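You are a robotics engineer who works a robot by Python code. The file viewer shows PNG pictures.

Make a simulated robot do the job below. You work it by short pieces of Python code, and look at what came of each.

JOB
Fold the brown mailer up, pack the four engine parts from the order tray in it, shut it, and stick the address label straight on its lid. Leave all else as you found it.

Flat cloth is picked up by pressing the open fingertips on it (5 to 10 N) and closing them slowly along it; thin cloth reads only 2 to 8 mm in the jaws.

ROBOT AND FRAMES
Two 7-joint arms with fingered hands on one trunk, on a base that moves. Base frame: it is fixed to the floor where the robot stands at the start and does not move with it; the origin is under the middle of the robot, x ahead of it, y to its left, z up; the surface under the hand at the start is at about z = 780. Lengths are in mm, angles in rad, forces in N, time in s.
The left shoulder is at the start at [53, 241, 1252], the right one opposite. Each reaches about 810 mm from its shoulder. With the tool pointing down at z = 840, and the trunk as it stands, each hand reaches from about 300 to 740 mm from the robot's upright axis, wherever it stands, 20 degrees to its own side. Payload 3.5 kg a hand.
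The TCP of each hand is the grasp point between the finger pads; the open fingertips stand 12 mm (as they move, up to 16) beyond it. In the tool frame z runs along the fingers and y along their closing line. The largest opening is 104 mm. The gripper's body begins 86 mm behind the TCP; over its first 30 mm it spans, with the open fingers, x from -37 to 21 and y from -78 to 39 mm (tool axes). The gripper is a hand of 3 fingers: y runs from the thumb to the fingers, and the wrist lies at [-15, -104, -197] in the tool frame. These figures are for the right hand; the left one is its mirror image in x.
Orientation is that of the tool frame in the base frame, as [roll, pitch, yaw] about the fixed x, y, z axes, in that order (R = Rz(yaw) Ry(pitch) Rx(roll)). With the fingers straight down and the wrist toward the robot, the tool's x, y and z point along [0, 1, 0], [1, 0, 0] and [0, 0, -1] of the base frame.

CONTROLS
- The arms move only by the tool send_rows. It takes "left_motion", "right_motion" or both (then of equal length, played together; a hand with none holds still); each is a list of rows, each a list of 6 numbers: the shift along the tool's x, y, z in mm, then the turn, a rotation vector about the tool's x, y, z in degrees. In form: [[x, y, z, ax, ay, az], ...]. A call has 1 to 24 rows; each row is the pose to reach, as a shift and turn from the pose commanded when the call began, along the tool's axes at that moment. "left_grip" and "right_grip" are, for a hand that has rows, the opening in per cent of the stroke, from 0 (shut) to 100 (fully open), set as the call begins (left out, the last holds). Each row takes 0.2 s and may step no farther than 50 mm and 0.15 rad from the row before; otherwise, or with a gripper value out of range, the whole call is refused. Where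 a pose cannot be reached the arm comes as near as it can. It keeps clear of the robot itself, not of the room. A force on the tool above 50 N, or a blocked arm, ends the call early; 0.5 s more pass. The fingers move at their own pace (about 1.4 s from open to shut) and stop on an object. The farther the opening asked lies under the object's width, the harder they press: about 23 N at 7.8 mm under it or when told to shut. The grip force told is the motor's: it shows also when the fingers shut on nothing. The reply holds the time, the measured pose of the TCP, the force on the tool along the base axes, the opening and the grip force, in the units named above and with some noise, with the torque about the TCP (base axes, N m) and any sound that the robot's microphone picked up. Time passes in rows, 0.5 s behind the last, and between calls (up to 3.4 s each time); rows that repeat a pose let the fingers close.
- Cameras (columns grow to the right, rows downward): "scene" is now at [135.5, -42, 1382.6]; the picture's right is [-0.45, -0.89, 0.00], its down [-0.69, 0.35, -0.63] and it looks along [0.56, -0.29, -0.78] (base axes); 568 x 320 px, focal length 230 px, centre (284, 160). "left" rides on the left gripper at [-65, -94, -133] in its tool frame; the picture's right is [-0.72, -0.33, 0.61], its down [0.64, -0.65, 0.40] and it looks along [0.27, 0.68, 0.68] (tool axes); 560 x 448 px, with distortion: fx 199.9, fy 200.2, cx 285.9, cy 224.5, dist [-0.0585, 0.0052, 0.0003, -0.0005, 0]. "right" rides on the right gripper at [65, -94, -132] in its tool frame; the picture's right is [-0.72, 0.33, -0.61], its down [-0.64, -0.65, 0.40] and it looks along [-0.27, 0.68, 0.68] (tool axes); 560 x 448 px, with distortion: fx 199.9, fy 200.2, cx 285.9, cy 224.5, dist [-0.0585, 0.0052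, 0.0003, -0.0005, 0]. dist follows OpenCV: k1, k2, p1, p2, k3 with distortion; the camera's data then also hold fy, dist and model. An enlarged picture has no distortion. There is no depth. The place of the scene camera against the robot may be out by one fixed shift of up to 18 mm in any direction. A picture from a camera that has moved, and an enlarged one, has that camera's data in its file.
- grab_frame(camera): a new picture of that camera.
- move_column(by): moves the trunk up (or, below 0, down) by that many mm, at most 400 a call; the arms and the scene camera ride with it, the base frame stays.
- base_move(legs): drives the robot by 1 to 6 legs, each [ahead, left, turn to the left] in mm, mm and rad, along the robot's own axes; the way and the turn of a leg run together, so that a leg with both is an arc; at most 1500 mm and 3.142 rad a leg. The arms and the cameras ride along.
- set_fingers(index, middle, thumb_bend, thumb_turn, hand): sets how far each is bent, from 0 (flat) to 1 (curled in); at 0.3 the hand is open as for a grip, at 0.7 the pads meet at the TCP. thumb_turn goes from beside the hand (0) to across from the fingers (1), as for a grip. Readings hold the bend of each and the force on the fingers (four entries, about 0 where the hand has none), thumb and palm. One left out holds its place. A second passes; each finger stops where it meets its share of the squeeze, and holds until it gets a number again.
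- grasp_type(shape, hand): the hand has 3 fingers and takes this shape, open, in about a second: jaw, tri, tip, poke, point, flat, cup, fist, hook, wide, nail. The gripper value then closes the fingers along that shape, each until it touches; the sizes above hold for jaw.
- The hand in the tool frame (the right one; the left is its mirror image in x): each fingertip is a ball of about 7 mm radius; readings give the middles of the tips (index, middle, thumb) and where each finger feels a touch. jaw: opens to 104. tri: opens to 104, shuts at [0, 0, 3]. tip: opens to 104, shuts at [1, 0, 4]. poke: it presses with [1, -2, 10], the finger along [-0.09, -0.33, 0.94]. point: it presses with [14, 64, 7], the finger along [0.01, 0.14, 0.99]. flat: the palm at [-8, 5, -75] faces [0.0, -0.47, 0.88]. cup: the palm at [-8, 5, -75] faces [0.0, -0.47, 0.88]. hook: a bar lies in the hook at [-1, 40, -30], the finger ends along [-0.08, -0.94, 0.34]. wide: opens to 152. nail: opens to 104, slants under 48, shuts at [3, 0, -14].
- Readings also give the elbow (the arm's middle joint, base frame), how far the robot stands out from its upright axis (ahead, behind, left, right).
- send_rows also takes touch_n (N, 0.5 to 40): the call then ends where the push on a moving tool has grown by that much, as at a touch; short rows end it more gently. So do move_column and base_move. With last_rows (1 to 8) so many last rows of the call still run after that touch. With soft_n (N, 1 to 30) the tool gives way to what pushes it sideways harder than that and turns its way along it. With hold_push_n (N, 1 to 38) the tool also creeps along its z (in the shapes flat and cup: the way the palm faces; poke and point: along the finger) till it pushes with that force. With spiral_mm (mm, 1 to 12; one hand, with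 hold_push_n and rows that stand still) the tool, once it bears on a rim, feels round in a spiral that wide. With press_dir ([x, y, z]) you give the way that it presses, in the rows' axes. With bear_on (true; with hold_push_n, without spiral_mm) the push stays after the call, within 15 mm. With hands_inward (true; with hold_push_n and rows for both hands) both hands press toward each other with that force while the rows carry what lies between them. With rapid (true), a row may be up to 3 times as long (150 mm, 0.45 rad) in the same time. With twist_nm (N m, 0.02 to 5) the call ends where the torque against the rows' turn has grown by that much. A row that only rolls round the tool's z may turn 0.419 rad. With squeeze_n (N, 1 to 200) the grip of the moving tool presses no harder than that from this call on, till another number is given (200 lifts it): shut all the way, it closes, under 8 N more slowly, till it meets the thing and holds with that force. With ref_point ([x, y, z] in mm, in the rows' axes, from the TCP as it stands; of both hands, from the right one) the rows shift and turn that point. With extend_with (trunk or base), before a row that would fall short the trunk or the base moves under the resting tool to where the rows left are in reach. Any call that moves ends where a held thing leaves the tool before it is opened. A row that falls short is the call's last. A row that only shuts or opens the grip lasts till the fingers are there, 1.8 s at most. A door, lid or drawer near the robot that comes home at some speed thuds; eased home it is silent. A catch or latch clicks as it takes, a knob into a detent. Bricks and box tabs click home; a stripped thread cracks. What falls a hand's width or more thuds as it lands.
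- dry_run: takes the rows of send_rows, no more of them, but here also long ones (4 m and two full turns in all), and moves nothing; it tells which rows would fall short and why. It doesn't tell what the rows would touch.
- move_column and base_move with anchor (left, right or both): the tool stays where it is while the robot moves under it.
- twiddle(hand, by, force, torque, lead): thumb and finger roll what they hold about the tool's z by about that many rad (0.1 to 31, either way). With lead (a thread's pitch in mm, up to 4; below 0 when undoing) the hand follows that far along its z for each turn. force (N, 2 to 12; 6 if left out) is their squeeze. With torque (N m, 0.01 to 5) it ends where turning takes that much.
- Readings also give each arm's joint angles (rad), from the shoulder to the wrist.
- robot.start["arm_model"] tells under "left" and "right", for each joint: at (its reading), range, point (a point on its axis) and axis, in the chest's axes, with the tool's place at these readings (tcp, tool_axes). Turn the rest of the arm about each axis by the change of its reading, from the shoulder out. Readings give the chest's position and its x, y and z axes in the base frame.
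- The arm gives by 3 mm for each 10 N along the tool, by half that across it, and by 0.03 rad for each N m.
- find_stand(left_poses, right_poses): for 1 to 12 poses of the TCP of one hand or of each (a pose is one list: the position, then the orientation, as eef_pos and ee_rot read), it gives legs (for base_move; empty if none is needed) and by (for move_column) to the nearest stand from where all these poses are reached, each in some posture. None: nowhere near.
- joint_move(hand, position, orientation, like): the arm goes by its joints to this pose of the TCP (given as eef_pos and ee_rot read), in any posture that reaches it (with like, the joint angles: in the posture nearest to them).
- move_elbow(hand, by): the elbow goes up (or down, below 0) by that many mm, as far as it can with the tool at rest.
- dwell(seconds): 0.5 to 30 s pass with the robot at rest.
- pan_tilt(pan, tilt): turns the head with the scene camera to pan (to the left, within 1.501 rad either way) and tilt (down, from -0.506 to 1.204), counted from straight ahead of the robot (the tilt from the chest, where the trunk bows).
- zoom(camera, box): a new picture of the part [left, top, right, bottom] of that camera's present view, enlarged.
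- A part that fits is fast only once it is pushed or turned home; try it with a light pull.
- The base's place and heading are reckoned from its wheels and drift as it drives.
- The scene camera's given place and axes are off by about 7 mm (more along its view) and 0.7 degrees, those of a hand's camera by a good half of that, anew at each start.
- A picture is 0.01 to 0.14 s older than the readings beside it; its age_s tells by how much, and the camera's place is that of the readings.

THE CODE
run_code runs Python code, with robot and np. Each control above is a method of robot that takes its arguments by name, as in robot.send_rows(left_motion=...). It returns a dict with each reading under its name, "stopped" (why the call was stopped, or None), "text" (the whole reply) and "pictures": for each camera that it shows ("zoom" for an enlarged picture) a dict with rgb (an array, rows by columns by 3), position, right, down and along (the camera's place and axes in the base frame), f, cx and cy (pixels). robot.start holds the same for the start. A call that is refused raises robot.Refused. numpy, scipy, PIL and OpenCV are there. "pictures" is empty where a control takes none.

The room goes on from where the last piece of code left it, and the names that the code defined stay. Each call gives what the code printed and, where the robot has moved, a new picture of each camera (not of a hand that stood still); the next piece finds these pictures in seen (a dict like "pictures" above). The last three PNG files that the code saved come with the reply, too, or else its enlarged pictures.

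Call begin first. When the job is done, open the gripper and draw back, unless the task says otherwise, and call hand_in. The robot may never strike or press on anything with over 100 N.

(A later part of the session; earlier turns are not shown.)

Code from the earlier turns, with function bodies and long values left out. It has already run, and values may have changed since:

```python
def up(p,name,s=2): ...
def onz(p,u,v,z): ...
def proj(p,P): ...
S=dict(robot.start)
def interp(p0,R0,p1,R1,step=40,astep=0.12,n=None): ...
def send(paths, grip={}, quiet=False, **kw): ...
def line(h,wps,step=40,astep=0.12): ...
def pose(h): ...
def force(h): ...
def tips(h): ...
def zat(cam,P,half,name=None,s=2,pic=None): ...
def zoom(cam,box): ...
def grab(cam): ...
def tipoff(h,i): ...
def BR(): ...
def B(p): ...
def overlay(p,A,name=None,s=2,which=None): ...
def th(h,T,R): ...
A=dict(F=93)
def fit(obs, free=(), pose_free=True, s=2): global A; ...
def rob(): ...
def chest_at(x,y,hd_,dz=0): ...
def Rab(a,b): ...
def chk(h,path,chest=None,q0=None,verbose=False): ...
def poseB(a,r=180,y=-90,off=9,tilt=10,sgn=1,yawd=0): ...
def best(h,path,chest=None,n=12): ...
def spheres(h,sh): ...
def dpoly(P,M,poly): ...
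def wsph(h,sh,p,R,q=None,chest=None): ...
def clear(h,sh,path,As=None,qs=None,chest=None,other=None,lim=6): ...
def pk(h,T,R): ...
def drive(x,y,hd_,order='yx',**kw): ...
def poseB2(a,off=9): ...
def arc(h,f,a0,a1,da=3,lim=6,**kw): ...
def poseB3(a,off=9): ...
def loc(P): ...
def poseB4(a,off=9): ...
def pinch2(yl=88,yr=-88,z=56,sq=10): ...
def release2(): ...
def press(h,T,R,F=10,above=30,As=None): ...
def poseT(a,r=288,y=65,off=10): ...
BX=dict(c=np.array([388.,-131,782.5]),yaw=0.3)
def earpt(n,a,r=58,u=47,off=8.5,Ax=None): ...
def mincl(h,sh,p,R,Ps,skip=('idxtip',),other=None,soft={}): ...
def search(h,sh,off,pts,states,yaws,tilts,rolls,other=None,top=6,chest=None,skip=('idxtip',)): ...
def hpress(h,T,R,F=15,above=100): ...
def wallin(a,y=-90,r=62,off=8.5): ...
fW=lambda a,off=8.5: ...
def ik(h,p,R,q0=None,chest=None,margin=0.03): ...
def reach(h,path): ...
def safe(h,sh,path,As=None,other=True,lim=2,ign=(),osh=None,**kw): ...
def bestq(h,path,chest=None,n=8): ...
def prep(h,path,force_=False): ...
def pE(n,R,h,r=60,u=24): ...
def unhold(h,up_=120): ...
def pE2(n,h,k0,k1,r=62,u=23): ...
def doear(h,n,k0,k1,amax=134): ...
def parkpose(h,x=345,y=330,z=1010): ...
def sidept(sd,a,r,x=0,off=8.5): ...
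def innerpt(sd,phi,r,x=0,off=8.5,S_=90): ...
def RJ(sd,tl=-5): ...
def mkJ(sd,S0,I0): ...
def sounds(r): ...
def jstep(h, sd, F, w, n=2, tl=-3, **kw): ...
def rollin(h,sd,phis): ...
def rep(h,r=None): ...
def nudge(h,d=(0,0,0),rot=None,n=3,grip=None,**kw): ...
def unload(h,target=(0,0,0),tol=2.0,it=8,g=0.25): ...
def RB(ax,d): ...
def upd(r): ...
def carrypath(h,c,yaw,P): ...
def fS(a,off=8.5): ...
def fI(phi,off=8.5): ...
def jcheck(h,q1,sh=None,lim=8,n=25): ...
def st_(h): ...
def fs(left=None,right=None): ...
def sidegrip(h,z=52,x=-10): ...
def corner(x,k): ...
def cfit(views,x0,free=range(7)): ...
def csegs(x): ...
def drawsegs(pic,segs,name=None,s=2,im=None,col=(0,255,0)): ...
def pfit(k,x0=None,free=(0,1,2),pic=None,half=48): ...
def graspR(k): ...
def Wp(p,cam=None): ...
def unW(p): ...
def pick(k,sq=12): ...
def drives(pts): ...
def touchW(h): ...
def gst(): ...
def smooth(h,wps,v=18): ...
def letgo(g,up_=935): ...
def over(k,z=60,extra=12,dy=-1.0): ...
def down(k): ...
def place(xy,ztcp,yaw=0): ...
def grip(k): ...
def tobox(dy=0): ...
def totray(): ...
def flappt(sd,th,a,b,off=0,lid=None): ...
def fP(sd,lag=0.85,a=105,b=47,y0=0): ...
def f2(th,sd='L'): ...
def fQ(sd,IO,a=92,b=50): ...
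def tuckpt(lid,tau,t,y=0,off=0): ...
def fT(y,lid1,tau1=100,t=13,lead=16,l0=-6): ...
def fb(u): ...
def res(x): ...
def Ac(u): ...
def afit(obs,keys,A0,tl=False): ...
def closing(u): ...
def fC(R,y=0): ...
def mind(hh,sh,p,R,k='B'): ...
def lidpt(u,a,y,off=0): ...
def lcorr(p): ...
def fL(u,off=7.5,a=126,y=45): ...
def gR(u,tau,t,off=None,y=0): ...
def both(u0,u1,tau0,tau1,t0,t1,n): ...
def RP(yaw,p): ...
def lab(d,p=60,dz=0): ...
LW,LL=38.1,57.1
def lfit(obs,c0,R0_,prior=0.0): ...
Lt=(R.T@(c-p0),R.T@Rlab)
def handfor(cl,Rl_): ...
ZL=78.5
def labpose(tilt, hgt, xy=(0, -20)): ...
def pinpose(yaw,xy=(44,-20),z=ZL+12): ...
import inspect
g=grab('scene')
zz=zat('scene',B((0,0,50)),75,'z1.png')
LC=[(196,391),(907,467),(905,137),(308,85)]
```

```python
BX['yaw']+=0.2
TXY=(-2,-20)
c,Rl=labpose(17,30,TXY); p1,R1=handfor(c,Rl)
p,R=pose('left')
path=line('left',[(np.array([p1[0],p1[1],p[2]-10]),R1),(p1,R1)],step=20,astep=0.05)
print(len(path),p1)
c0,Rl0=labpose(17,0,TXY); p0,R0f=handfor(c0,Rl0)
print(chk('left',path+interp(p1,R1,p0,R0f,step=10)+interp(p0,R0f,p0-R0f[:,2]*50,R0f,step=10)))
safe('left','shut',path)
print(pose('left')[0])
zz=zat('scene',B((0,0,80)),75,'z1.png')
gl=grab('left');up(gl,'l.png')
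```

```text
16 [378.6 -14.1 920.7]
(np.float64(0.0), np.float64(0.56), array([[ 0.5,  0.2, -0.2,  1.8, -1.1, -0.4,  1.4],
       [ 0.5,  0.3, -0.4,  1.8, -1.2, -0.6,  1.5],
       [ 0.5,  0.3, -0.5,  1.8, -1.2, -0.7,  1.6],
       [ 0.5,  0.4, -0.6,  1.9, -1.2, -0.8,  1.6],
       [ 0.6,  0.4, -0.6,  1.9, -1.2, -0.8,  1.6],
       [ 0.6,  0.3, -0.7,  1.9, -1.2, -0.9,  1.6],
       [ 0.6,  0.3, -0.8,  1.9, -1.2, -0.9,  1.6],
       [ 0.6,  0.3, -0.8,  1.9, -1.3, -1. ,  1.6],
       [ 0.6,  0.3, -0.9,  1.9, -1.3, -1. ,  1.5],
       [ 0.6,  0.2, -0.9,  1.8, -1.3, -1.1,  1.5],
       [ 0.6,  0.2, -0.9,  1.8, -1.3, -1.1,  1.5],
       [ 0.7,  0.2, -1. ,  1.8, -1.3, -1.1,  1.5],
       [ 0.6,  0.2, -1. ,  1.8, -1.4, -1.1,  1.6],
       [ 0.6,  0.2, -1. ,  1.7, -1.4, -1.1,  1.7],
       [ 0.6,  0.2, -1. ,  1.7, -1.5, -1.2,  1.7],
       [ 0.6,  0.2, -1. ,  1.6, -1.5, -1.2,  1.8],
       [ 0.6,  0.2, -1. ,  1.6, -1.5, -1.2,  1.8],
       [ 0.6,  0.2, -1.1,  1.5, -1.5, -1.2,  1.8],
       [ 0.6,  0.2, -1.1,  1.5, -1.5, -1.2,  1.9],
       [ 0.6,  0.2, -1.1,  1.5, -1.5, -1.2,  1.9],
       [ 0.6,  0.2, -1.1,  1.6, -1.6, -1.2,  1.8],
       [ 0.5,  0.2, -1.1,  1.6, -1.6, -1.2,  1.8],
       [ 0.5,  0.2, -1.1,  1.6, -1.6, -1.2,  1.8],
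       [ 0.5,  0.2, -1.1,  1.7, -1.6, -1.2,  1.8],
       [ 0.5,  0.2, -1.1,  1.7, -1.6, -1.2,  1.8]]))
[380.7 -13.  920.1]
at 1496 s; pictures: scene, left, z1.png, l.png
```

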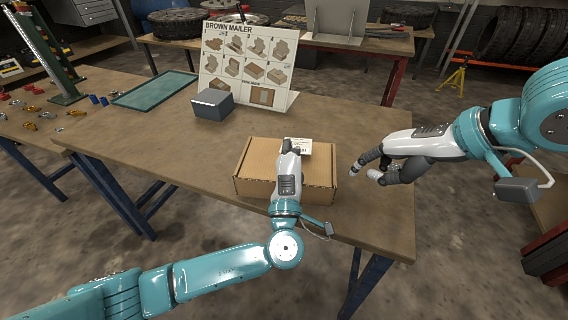

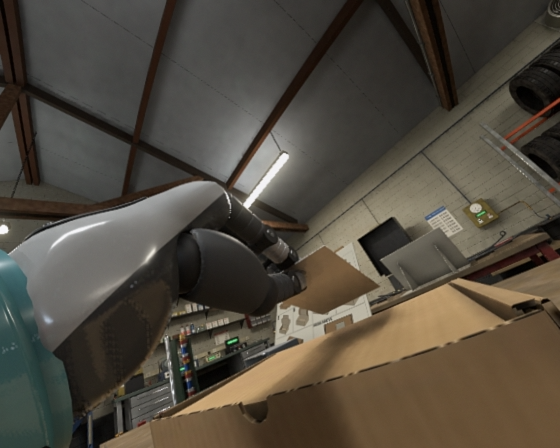

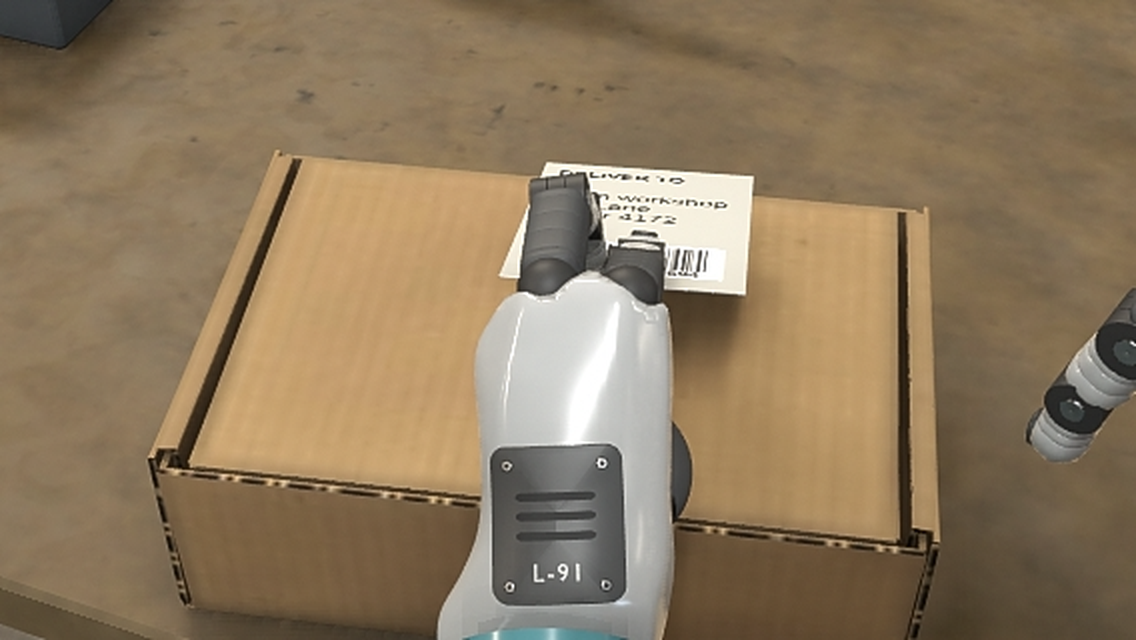

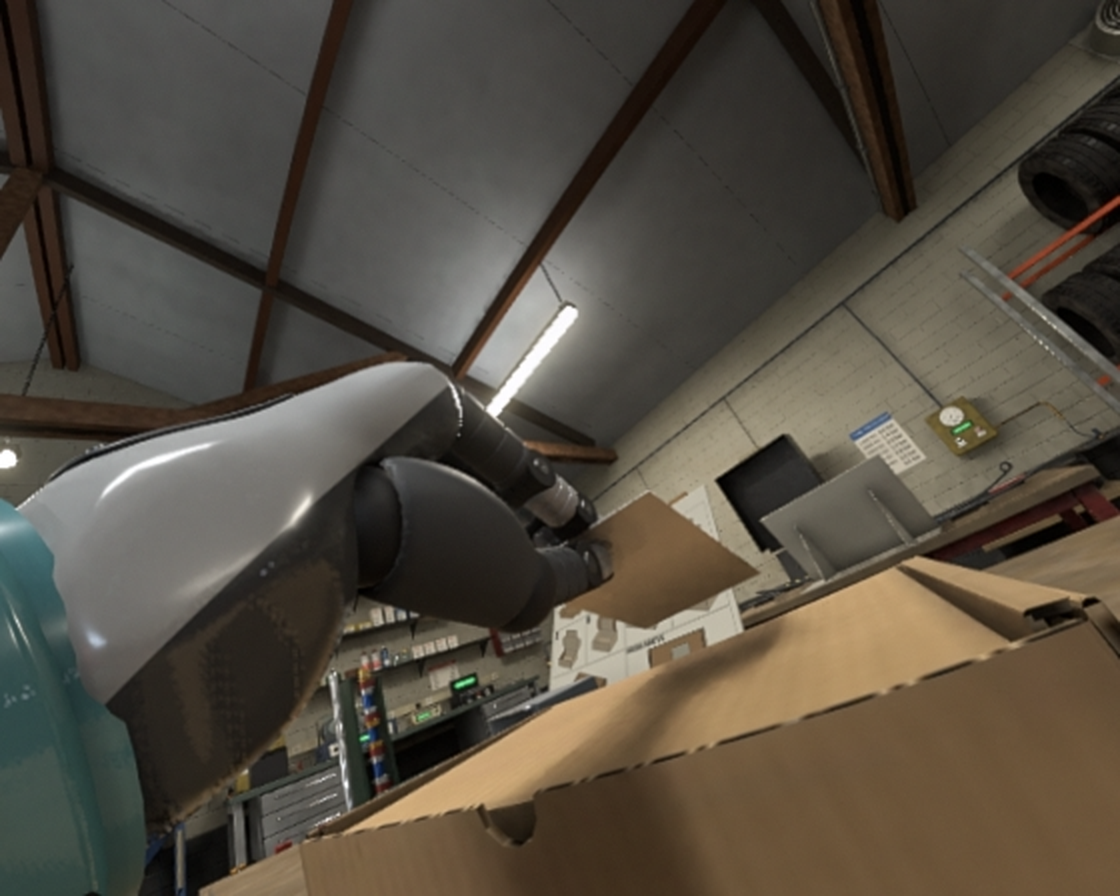

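```python
p,R=pose('left'); cl=p+R@Lt[0]; Rl=R@Lt[1]
def lsegs(cl,Rl):
    P=[cl+Rl@np.array(v) for v in [(LL,LW,0),(LL,-LW,0),(-LL,-LW,0),(-LL,LW,0)]]
    return [(P[i],P[(i+1)%4]) for i in range(4)]
zs=zat('scene',cl,47,'z1.png')
zl=zoom('left',[260,215,400,327]); up(zl,'z2.png')
zl=lcorr(zl) if lcorr(zl) is not None else zl
for s_ in lsegs(cl,Rl): print(proj(zs,s_[0])*2,proj(zl,s_[0])*2)
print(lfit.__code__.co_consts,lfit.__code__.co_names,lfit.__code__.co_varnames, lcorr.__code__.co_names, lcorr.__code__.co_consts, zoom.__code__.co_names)
```

```text
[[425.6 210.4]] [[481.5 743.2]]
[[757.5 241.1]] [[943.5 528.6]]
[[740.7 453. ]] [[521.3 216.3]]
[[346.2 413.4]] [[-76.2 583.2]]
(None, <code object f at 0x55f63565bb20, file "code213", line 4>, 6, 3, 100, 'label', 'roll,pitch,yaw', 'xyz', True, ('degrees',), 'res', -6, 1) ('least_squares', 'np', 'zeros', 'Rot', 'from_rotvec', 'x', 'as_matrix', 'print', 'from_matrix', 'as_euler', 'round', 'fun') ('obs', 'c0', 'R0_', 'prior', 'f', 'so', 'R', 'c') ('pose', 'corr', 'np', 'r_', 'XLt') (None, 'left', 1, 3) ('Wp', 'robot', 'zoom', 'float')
at 1496 s; pictures: z1.png, z2.png
```

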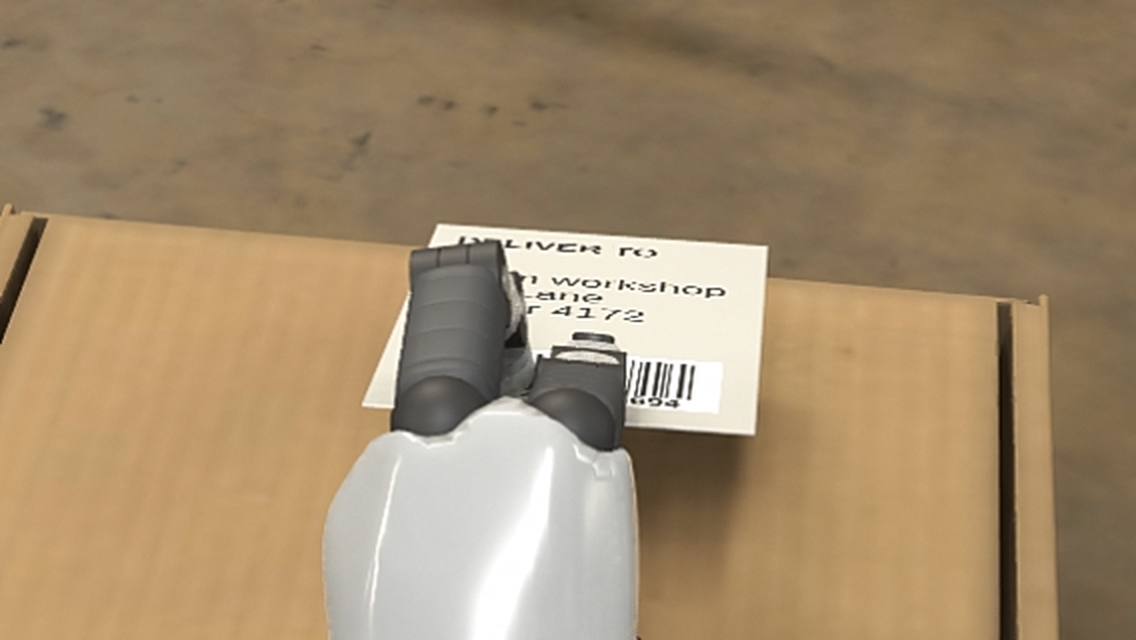

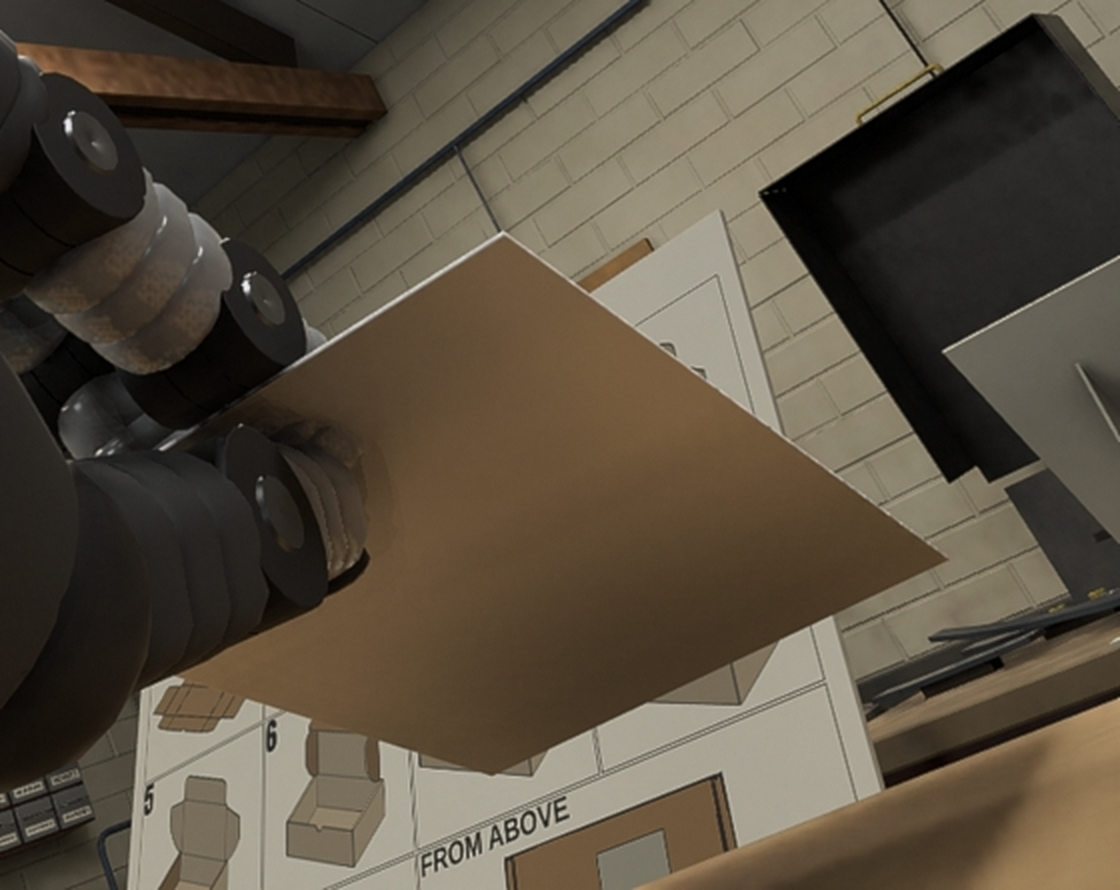

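```python
from scipy.optimize import least_squares
from scipy.spatial.transform import Rotation as Rot
LK={'FL':(LL,LW,0),'FR':(LL,-LW,0),'NR':(-LL,-LW,0),'NL':(-LL,LW,0)}
def lf(obs,c0,Rl0):
    def f(x):
        Rr=Rot.from_rotvec(x[3:6]).as_matrix()@Rl0; c=c0+x[:3]; r=[]
        for pic,k,uv,w in obs:
            r+=list((np.ravel(proj(pic,c+Rr@np.array(LK[k])))*2-uv)*w)
        return np.array(r)
    so=least_squares(f,np.zeros(6)); Rr=Rot.from_rotvec(so.x[3:6]).as_matrix()@Rl0; c=c0+so.x[:3]
    print('local',loc(c),'rpy',Rot.from_matrix(BR().T@Rr).as_euler('xyz',degrees=True).round(2),'res',so.fun.round(1))
    print('  corners',[loc(c+Rr@np.array(v)).round(1) for v in LK.values()])
    return c,Rr
os_=[(zs,'FL',(438,224),1),(zs,'FR',(767,246),1),(zs,'NR',(755,435),1),(zs,'NL',(362,406),1)]
ol_=[(zl,'FL',(492,774),.5),(zl,'FR',(947,559),.5),(zl,'NR',(504,234),.5)]
a=lf(os_,cl,Rl); b=lf(os_+ol_,cl,Rl)
print('model',loc(cl),Rot.from_matrix(BR().T@Rl).as_euler('xyz',degrees=True))
for uv in [(48,218),(998,301)]: print(loc(onz(zs,uv[0]/2,uv[1]/2,BX['c'][2]+ZL)))
# box points as seen from the left camera
gl=lcorr(grab('left'))
for nm,P in [('notch',(-86.5,0,66.4)),('FRtop',(-86.5,-123,77)),('FLtop',(-86.5,123,77)),('lidBR',(80,-115,78.5))]: print(nm,proj(gl,B(P))*2)
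```

```text
local [  6.9 -21.9 121.6] rpy [-1.4 19.4 -0.3] res [-0.3  0.   0.3 -0.  -0.2  0.   0.2 -0. ]
  corners [array([ 60.7,  15.9, 101.7]), array([ 60.9, -60.2, 103.5]), array([-46.8, -59.7, 141.5]), array([-47. ,  16.5, 139.7])]
local [  4.9 -20.2 122.7] rpy [-1.1 19.3 -0.6] res [ -7.4  -1.1  -6.    1.6 -10.4   4.1 -11.    0.7   6.   -2.2   9.   -6.5  14.5 -13. ]
  corners [array([ 58.9,  17.4, 103.2]), array([ 58.7, -58.8, 104.6]), array([-49.1, -57.8, 142.2]), array([-48.9,  18.4, 140.9])]
model [  2.8 -19.5 124.5] [ 0.2 17.1 -0.3]
[ 79.4 115.2  78.5]
[  79.5 -116.3   78.5]
notch [[544.7 843.4]]
FRtop [[1118.6  595.9]]
FLtop [[307.5 848.4]]
lidBR [[900.7 565.2]]
at 1496 s; pictures: none, as the robot has not moved
```

```python
cm=(a[0]+b[0])/2; Rm=Rot.from_matrix([a[1],b[1]]).mean().as_matrix()
Lt=(R.T@(cm-p),R.T@Rm)
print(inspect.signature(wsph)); w_=wsph('right','point',*pose('right')); print(type(w_), [np.shape(x) for x in w_][:5])
print([tipoff('right',i) for i in range(3)])
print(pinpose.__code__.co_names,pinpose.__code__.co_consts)
```

```text
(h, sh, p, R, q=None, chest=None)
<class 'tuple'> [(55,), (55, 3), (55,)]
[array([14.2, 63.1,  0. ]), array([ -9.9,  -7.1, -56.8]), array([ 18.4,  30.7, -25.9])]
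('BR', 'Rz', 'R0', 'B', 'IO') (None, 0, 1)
at 1496 s; pictures: none, as the robot has not moved
```

```python
def labdist(sp,cl,Rl):
    nm,P,r=sp; L=(P-cl)@Rl; d=np.linalg.norm(L-np.clip(L,[-LL,-LW,0],[LL,LW,0]),axis=1)-r
    o=np.argsort(d); return [(str(nm[i]),round(d[i],1)) for i in o[:4]]
def ssd(s1,s2):
    d=np.linalg.norm(s1[1][:,None]-s2[1][None],axis=2)-s1[2][:,None]-s2[2][None]; i,j=np.unravel_index(d.argmin(),d.shape); return s1[0][i],s2[0][j],round(d.min(),1)
c0,Rl0=labpose(18,0,TXY); p0,R0f=handfor(c0,Rl0)
sl=wsph('left','shut',p0,R0f)
print(clear('left','shut',[(p0,R0f)],lim=15))
print(clear('left','shut',[(p0-BR()[:,0]*d,R0f) for d in (10,20,30,40,60)],lim=15))
pr,Rr=pose('right')
for yaw in (20,35,50,65,80):
    pp,Rp=pinpose(yaw,(40,-20),91)
    sp=wsph('right','point',pp,Rp)
    pa=line('right',[(pp+[0,0,60],Rp),(pp,Rp)])
    r=chk('right',pa)
    print(yaw,r[0],r[1],labdist(sp,c0,Rl0),ssd(sp,sl))
```

```text
{'thb/F': (10.0, 0), 'thb/Lid': (13.6, 0), 'thb/T': (13.7, 0)}
{'thb/F': (11.1, 0), 'thb/Lid': (14.6, 0), 'thb/T': (14.6, 0)}
20 0.0 0.44 [('idxtip', np.float64(-2.2)), ('thb', np.float64(1.1)), ('idx', np.float64(1.5)), ('idx', np.float64(5.1))] ('thb', 'idx', np.float64(8.4))
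35 0.0 0.46 [('idxtip', np.float64(-2.0)), ('idx', np.float64(1.8)), ('thb', np.float64(2.4)), ('idx', np.float64(5.5))] ('thb', 'idxtip', np.float64(22.5))
50 0.0 0.49 [('idxtip', np.float64(-1.7)), ('idx', np.float64(2.1)), ('thb', np.float64(4.6)), ('idx', np.float64(6.0))] ('thb', 'idxtip', np.float64(37.3))
65 0.0 0.5 [('idxtip', np.float64(-1.5)), ('idx', np.float64(2.6)), ('idx', np.float64(6.6)), ('thb', np.float64(7.7))] ('thb', 'idxtip', np.float64(50.5))
80 20.3 0.17 [('idxtip', np.float64(-1.2)), ('idx', np.float64(3.0)), ('idx', np.float64(7.3)), ('thb', np.float64(12.3))] ('thbtip', 'idxtip', np.float64(61.1))
at 1496 s; pictures: none, as the robot has not moved
```

```python
c,Rl=labpose(18,8,TXY); p1,R1=handfor(c,Rl)
path=line('left',[(p1,R1)],step=4,astep=0.01)
safe('left','shut',path)
def lmeas():
    global p,R,cl,Rl,zs,zl
    p,R=pose('left'); cl=p+R@Lt[0]; Rl=R@Lt[1]
    zs=zat('scene',B((0,-10,100)),47,'z1.png')
    zl=zoom('left',[260,215,400,327]); up(zl,'z2.png'); zl=lcorr(zl)
    for k,v in LK.items(): print(k,proj(zs,cl+Rl@np.array(v))*2,proj(zl,cl+Rl@np.array(v))*2)
    print('model',loc(cl),Rot.from_matrix(BR().T@Rl).as_euler('xyz',degrees=True))
lmeas()
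```

```text
FL [[475.2 202.4]] [[504.7 780.1]]
FR [[801.7 227.1]] [[964.8 555.3]]
NR [[791.4 442. ]] [[533.9 218.4]]
NL [[403.9 409.8]] [[-52.1 595.7]]
model [ -0.5 -21.  104.4] [-0.6 18.   0.3]
at 1498 s; pictures: scene, left, z1.png, z2.png
```

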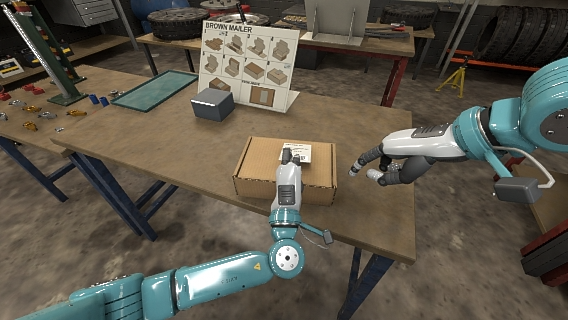

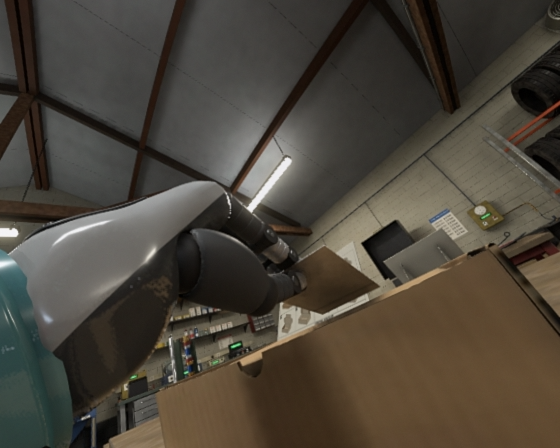

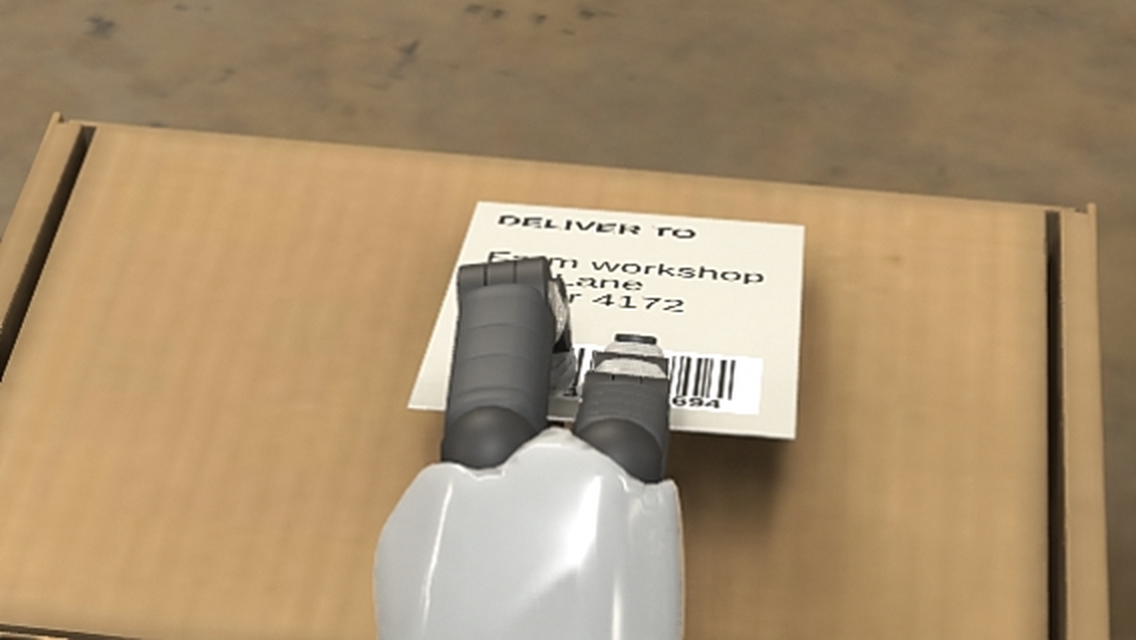

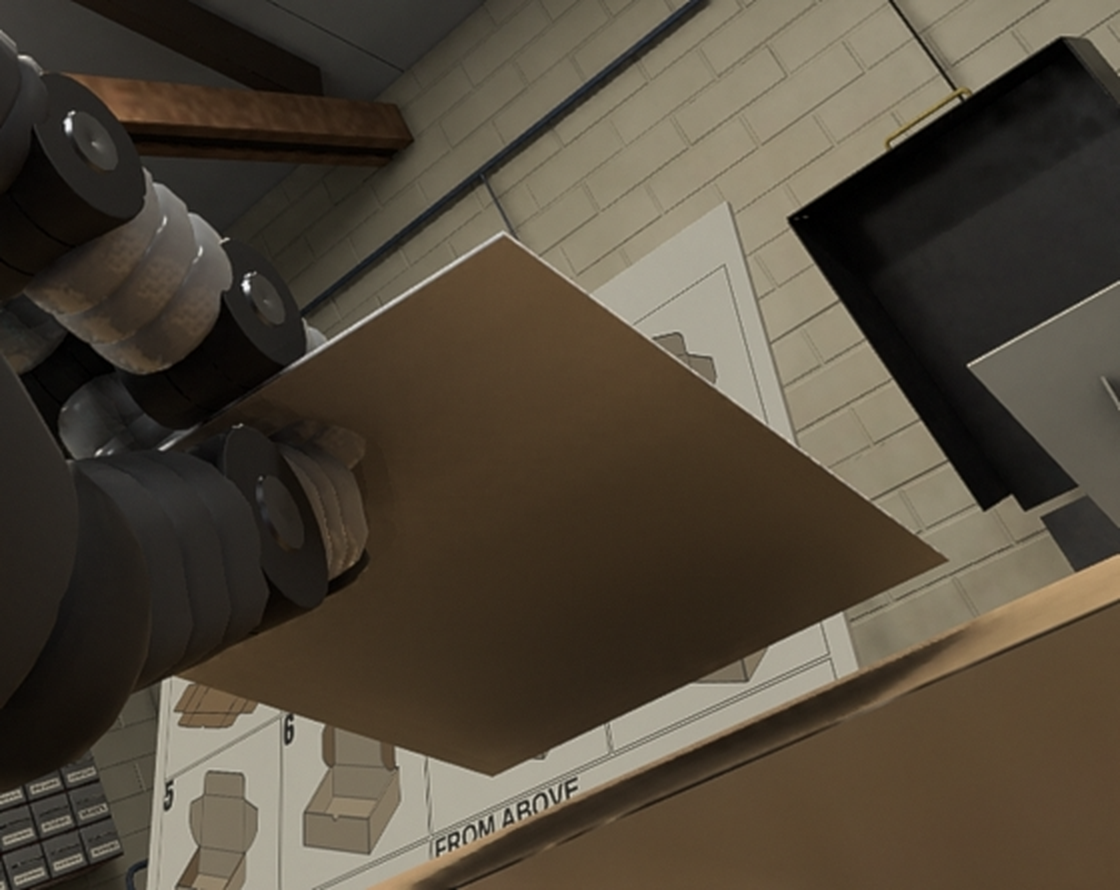

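```python
os_=[(zs,'FL',(479,202),1),(zs,'FR',(804.5,226),1),(zs,'NR',(794.5,437.5),1),(zs,'NL',(408.5,407),1)]
ol_=[(zl,'FL',(492,775),.5),(zl,'FR',(947,560),.5),(zl,'NR',(504,234),.5)]
a=lf(os_,cl,Rl); b=lf(os_+ol_,cl,Rl)
for uv in [(95,126),(1046,209)]: print(loc(onz(zs,uv[0]/2,uv[1]/2,BX['c'][2]+ZL)))
pp,Rp=pinpose(60,(40,-20),125)
pa=line('right',[(pp+[0,-20,50],Rp),(pp,Rp)],step=25,astep=0.08)
print(len(pa),min(labdist(wsph('right','point',*q),cl,Rl)[0][1] for q in pa))
safe('right','point',pa)
print(loc(tips('right')[0]))
zs2=zat('scene',B((0,-10,100)),70,'z1.png')
gr=grab('right');up(gr,'r.png')
```

```text
local [  1.5 -21.6 103.3] rpy [-0.8 18.2  0.3] res [ 0.   0.2 -0.  -0.2  0.   0.2 -0.  -0.2]
  corners [array([55.4, 16.8, 85. ]), array([ 56.2, -59.4,  86. ]), array([-52.3, -60. , 121.6]), array([-53.1,  16.2, 120.6])]
local [ -0.9 -20.6 105.1] rpy [-0.4 18.   0.1] res [-5.1 -1.9 -3.9  0.5 -6.2  3.9 -7.9  0.2  4.   0.2  6.2 -4.   9.3 -9.4]
  corners [array([53.2, 17.7, 87.3]), array([ 53.6, -58.5,  87.8]), array([-55. , -58.8, 123. ]), array([-55.4,  17.4, 122.5])]
[ 79.5 115.5  78.5]
[  79.6 -116.3   78.5]
12 23.3
[ 41.3 -20.6 125.2]
at 1501 s; pictures: scene, right, z1.png, r.png
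```

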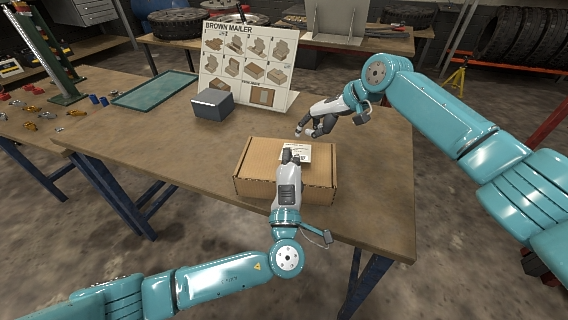

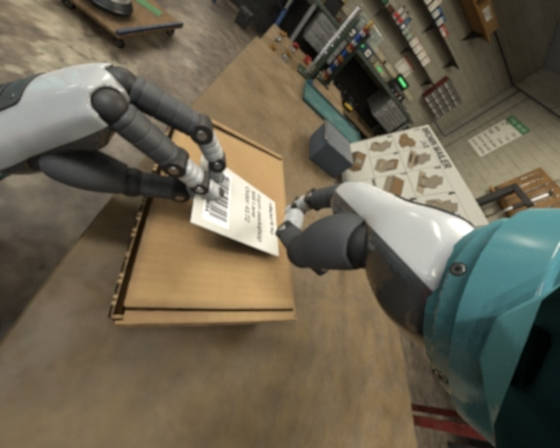

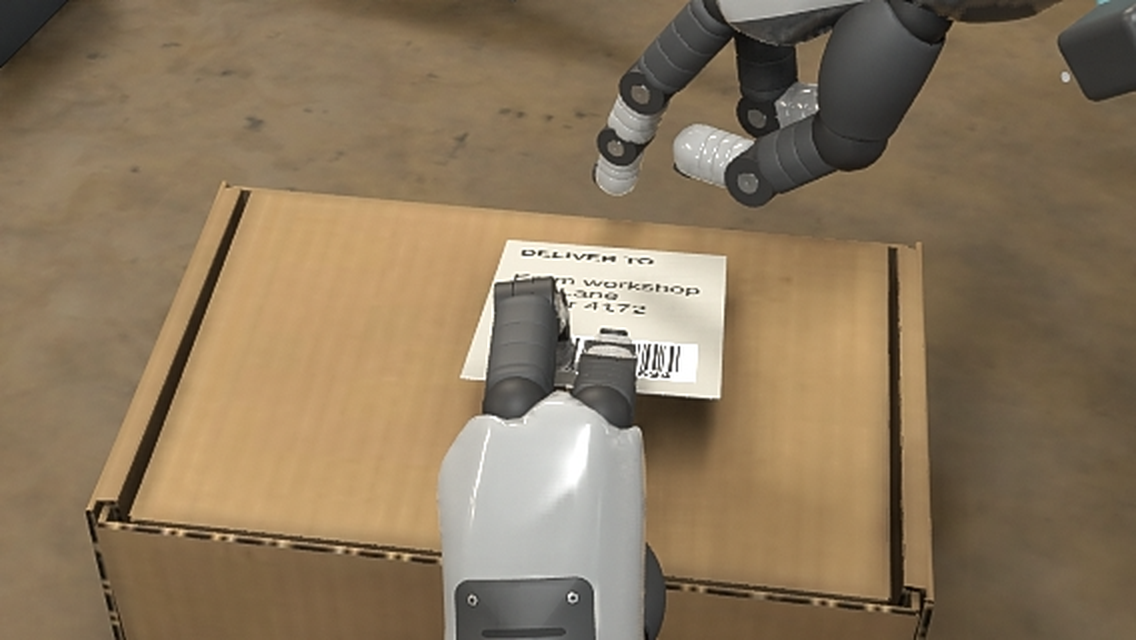

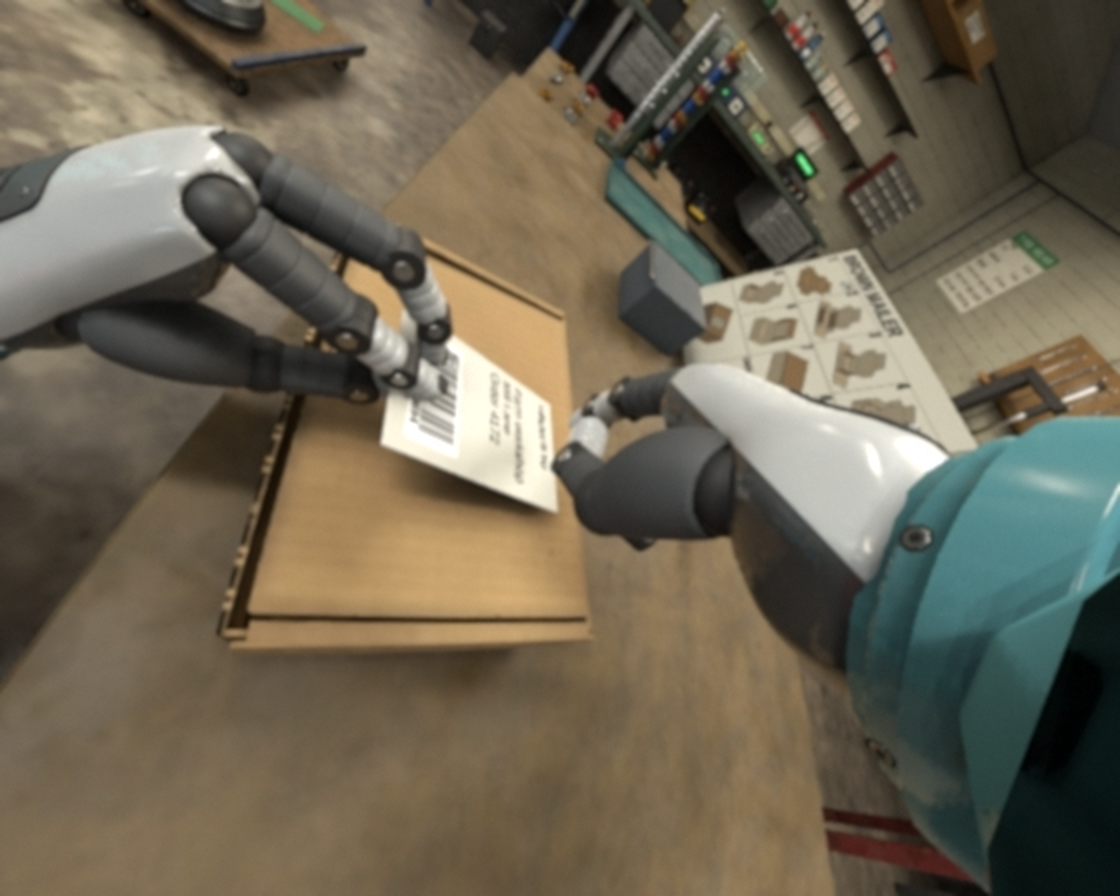

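```python
p,R=pose('left')
f0=force('left')
path=[(p+[0,0,-d],R) for d in (1.5,3,4.5,6,7,8)]
send({'left':path},touch_n=1.5)
print(S['stopped'],force('left')-f0,pose('left')[0]-p)
lmeas()
```

```text
t=1502.2 stop=None
  left: p=[374.1 -15.1 893. ] z=[0.95, 0.19, -0.23] y=[0.2, 0.18, 0.96] F=[-0.4  0.2  0. ] w=0.1 gf=10.0 ff=[6.3, 2.6, 0.1, 0.0, 8.8, 0.0] 
None [-0.7  0.9 -0.6] [-0.1 -0.3 -8.7]
FL [[476.6 229.4]] [[520.3 779.2]]
FR [[800.4 254.4]] [[982.3 554. ]]
NR [[790.1 472.8]] [[560.3 216.8]]
NL [[406.5 440.2]] [[-29.9 594.6]]
model [ -0.6 -21.4  96.2] [-0.5 17.9  0.4]
at 1502 s; pictures: scene, left, z1.png, z2.png
```

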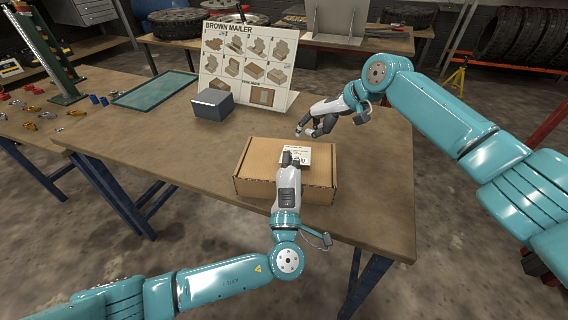

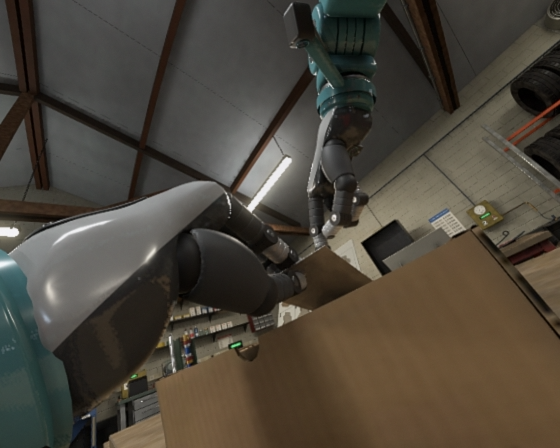

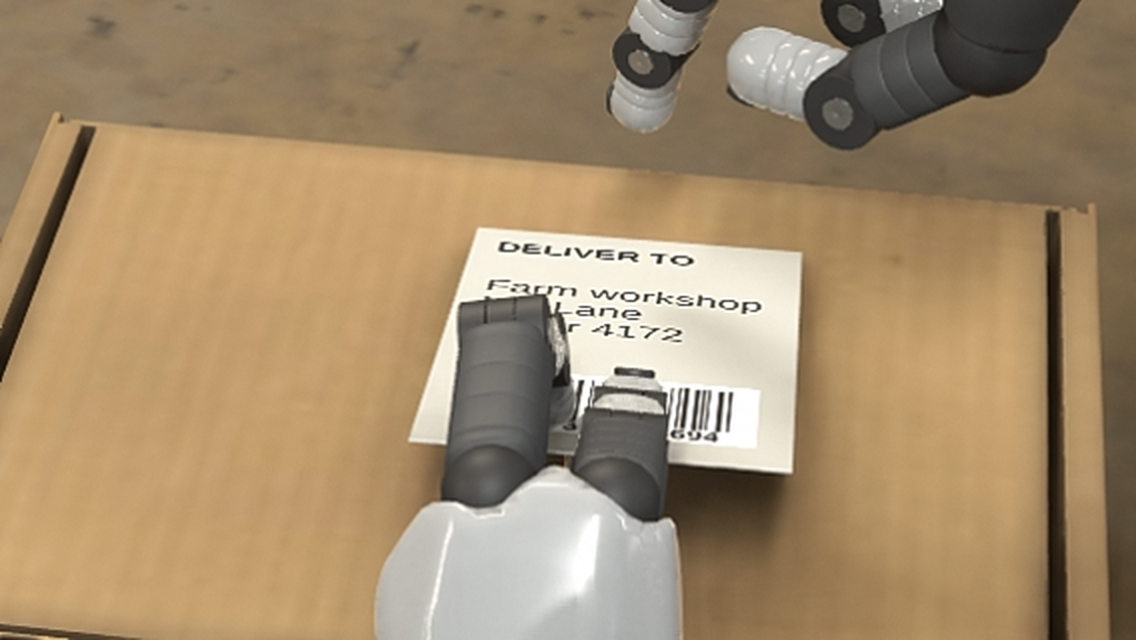

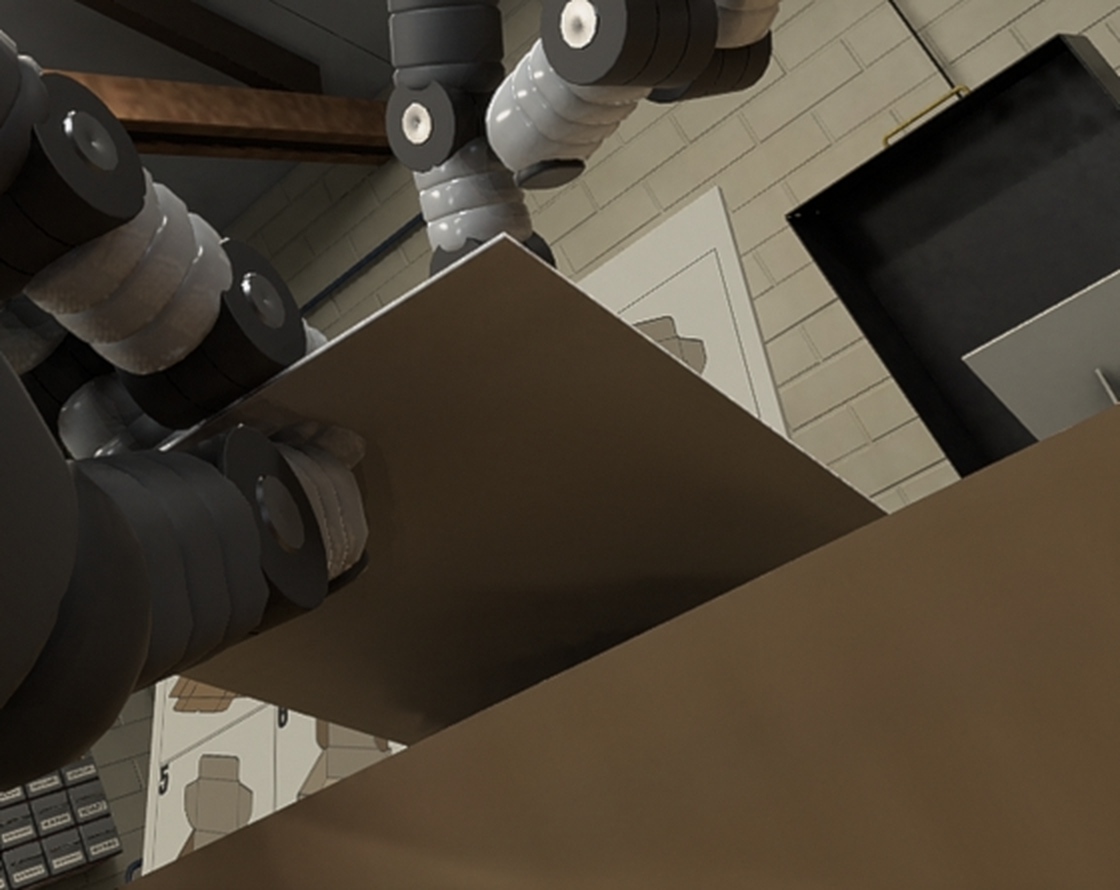

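```python
pr,Rr=pose('right')
pp,Rp=pinpose(60,(40,-21),100)
send({'right':line('right',[(pp,Rp)],step=8)})
f0=force('right')
path=[(pp+[0,0,-d],Rp) for d in np.arange(1.5,15,1.5)]
send({'right':path},touch_n=1.5)
print(loc(tips('right')[0]),force('right')-f0)
lmeas()
zr=zoom('right',[150,150,340,302]);up(zr,'r.png')
```

```text
t=1503.4 stop=None
  right: p=[449.8 -62.7 882. ] z=[0.0, 0.0, -1.0] y=[0.34, 0.94, 0.0] F=[ 0.6 -0.9  0. ] w=0.1 gf=0.1 ff=[0.0, 0.0, 0.1, 0.0, 0.0, 0.0] 
t=1505.6 stop=None
  right: p=[453.8 -63.2 869.6] z=[-0.01, 0.0, -1.0] y=[0.34, 0.94, -0.0] F=[-0.7 -0.4  0.4] w=0.1 gf=0.0 ff=[1.0, 0.0, 0.1, 0.0, 0.0, 0.0] 
[ 41.9 -21.4  87.2] [-1.3  0.4  0.4]
FL [[478.1 229.3]] [[521.5 778.2]]
FR [[801.4 254.8]] [[983.5 553.4]]
NR [[790.8 473.6]] [[562.  217.7]]
NL [[407.9 440.5]] [[-28.3 594.9]]
model [ -0.6 -21.4  96.2] [-0.5 17.9  0.3]
at 1506 s; pictures: scene, right, z1.png, z2.png, r.png
```

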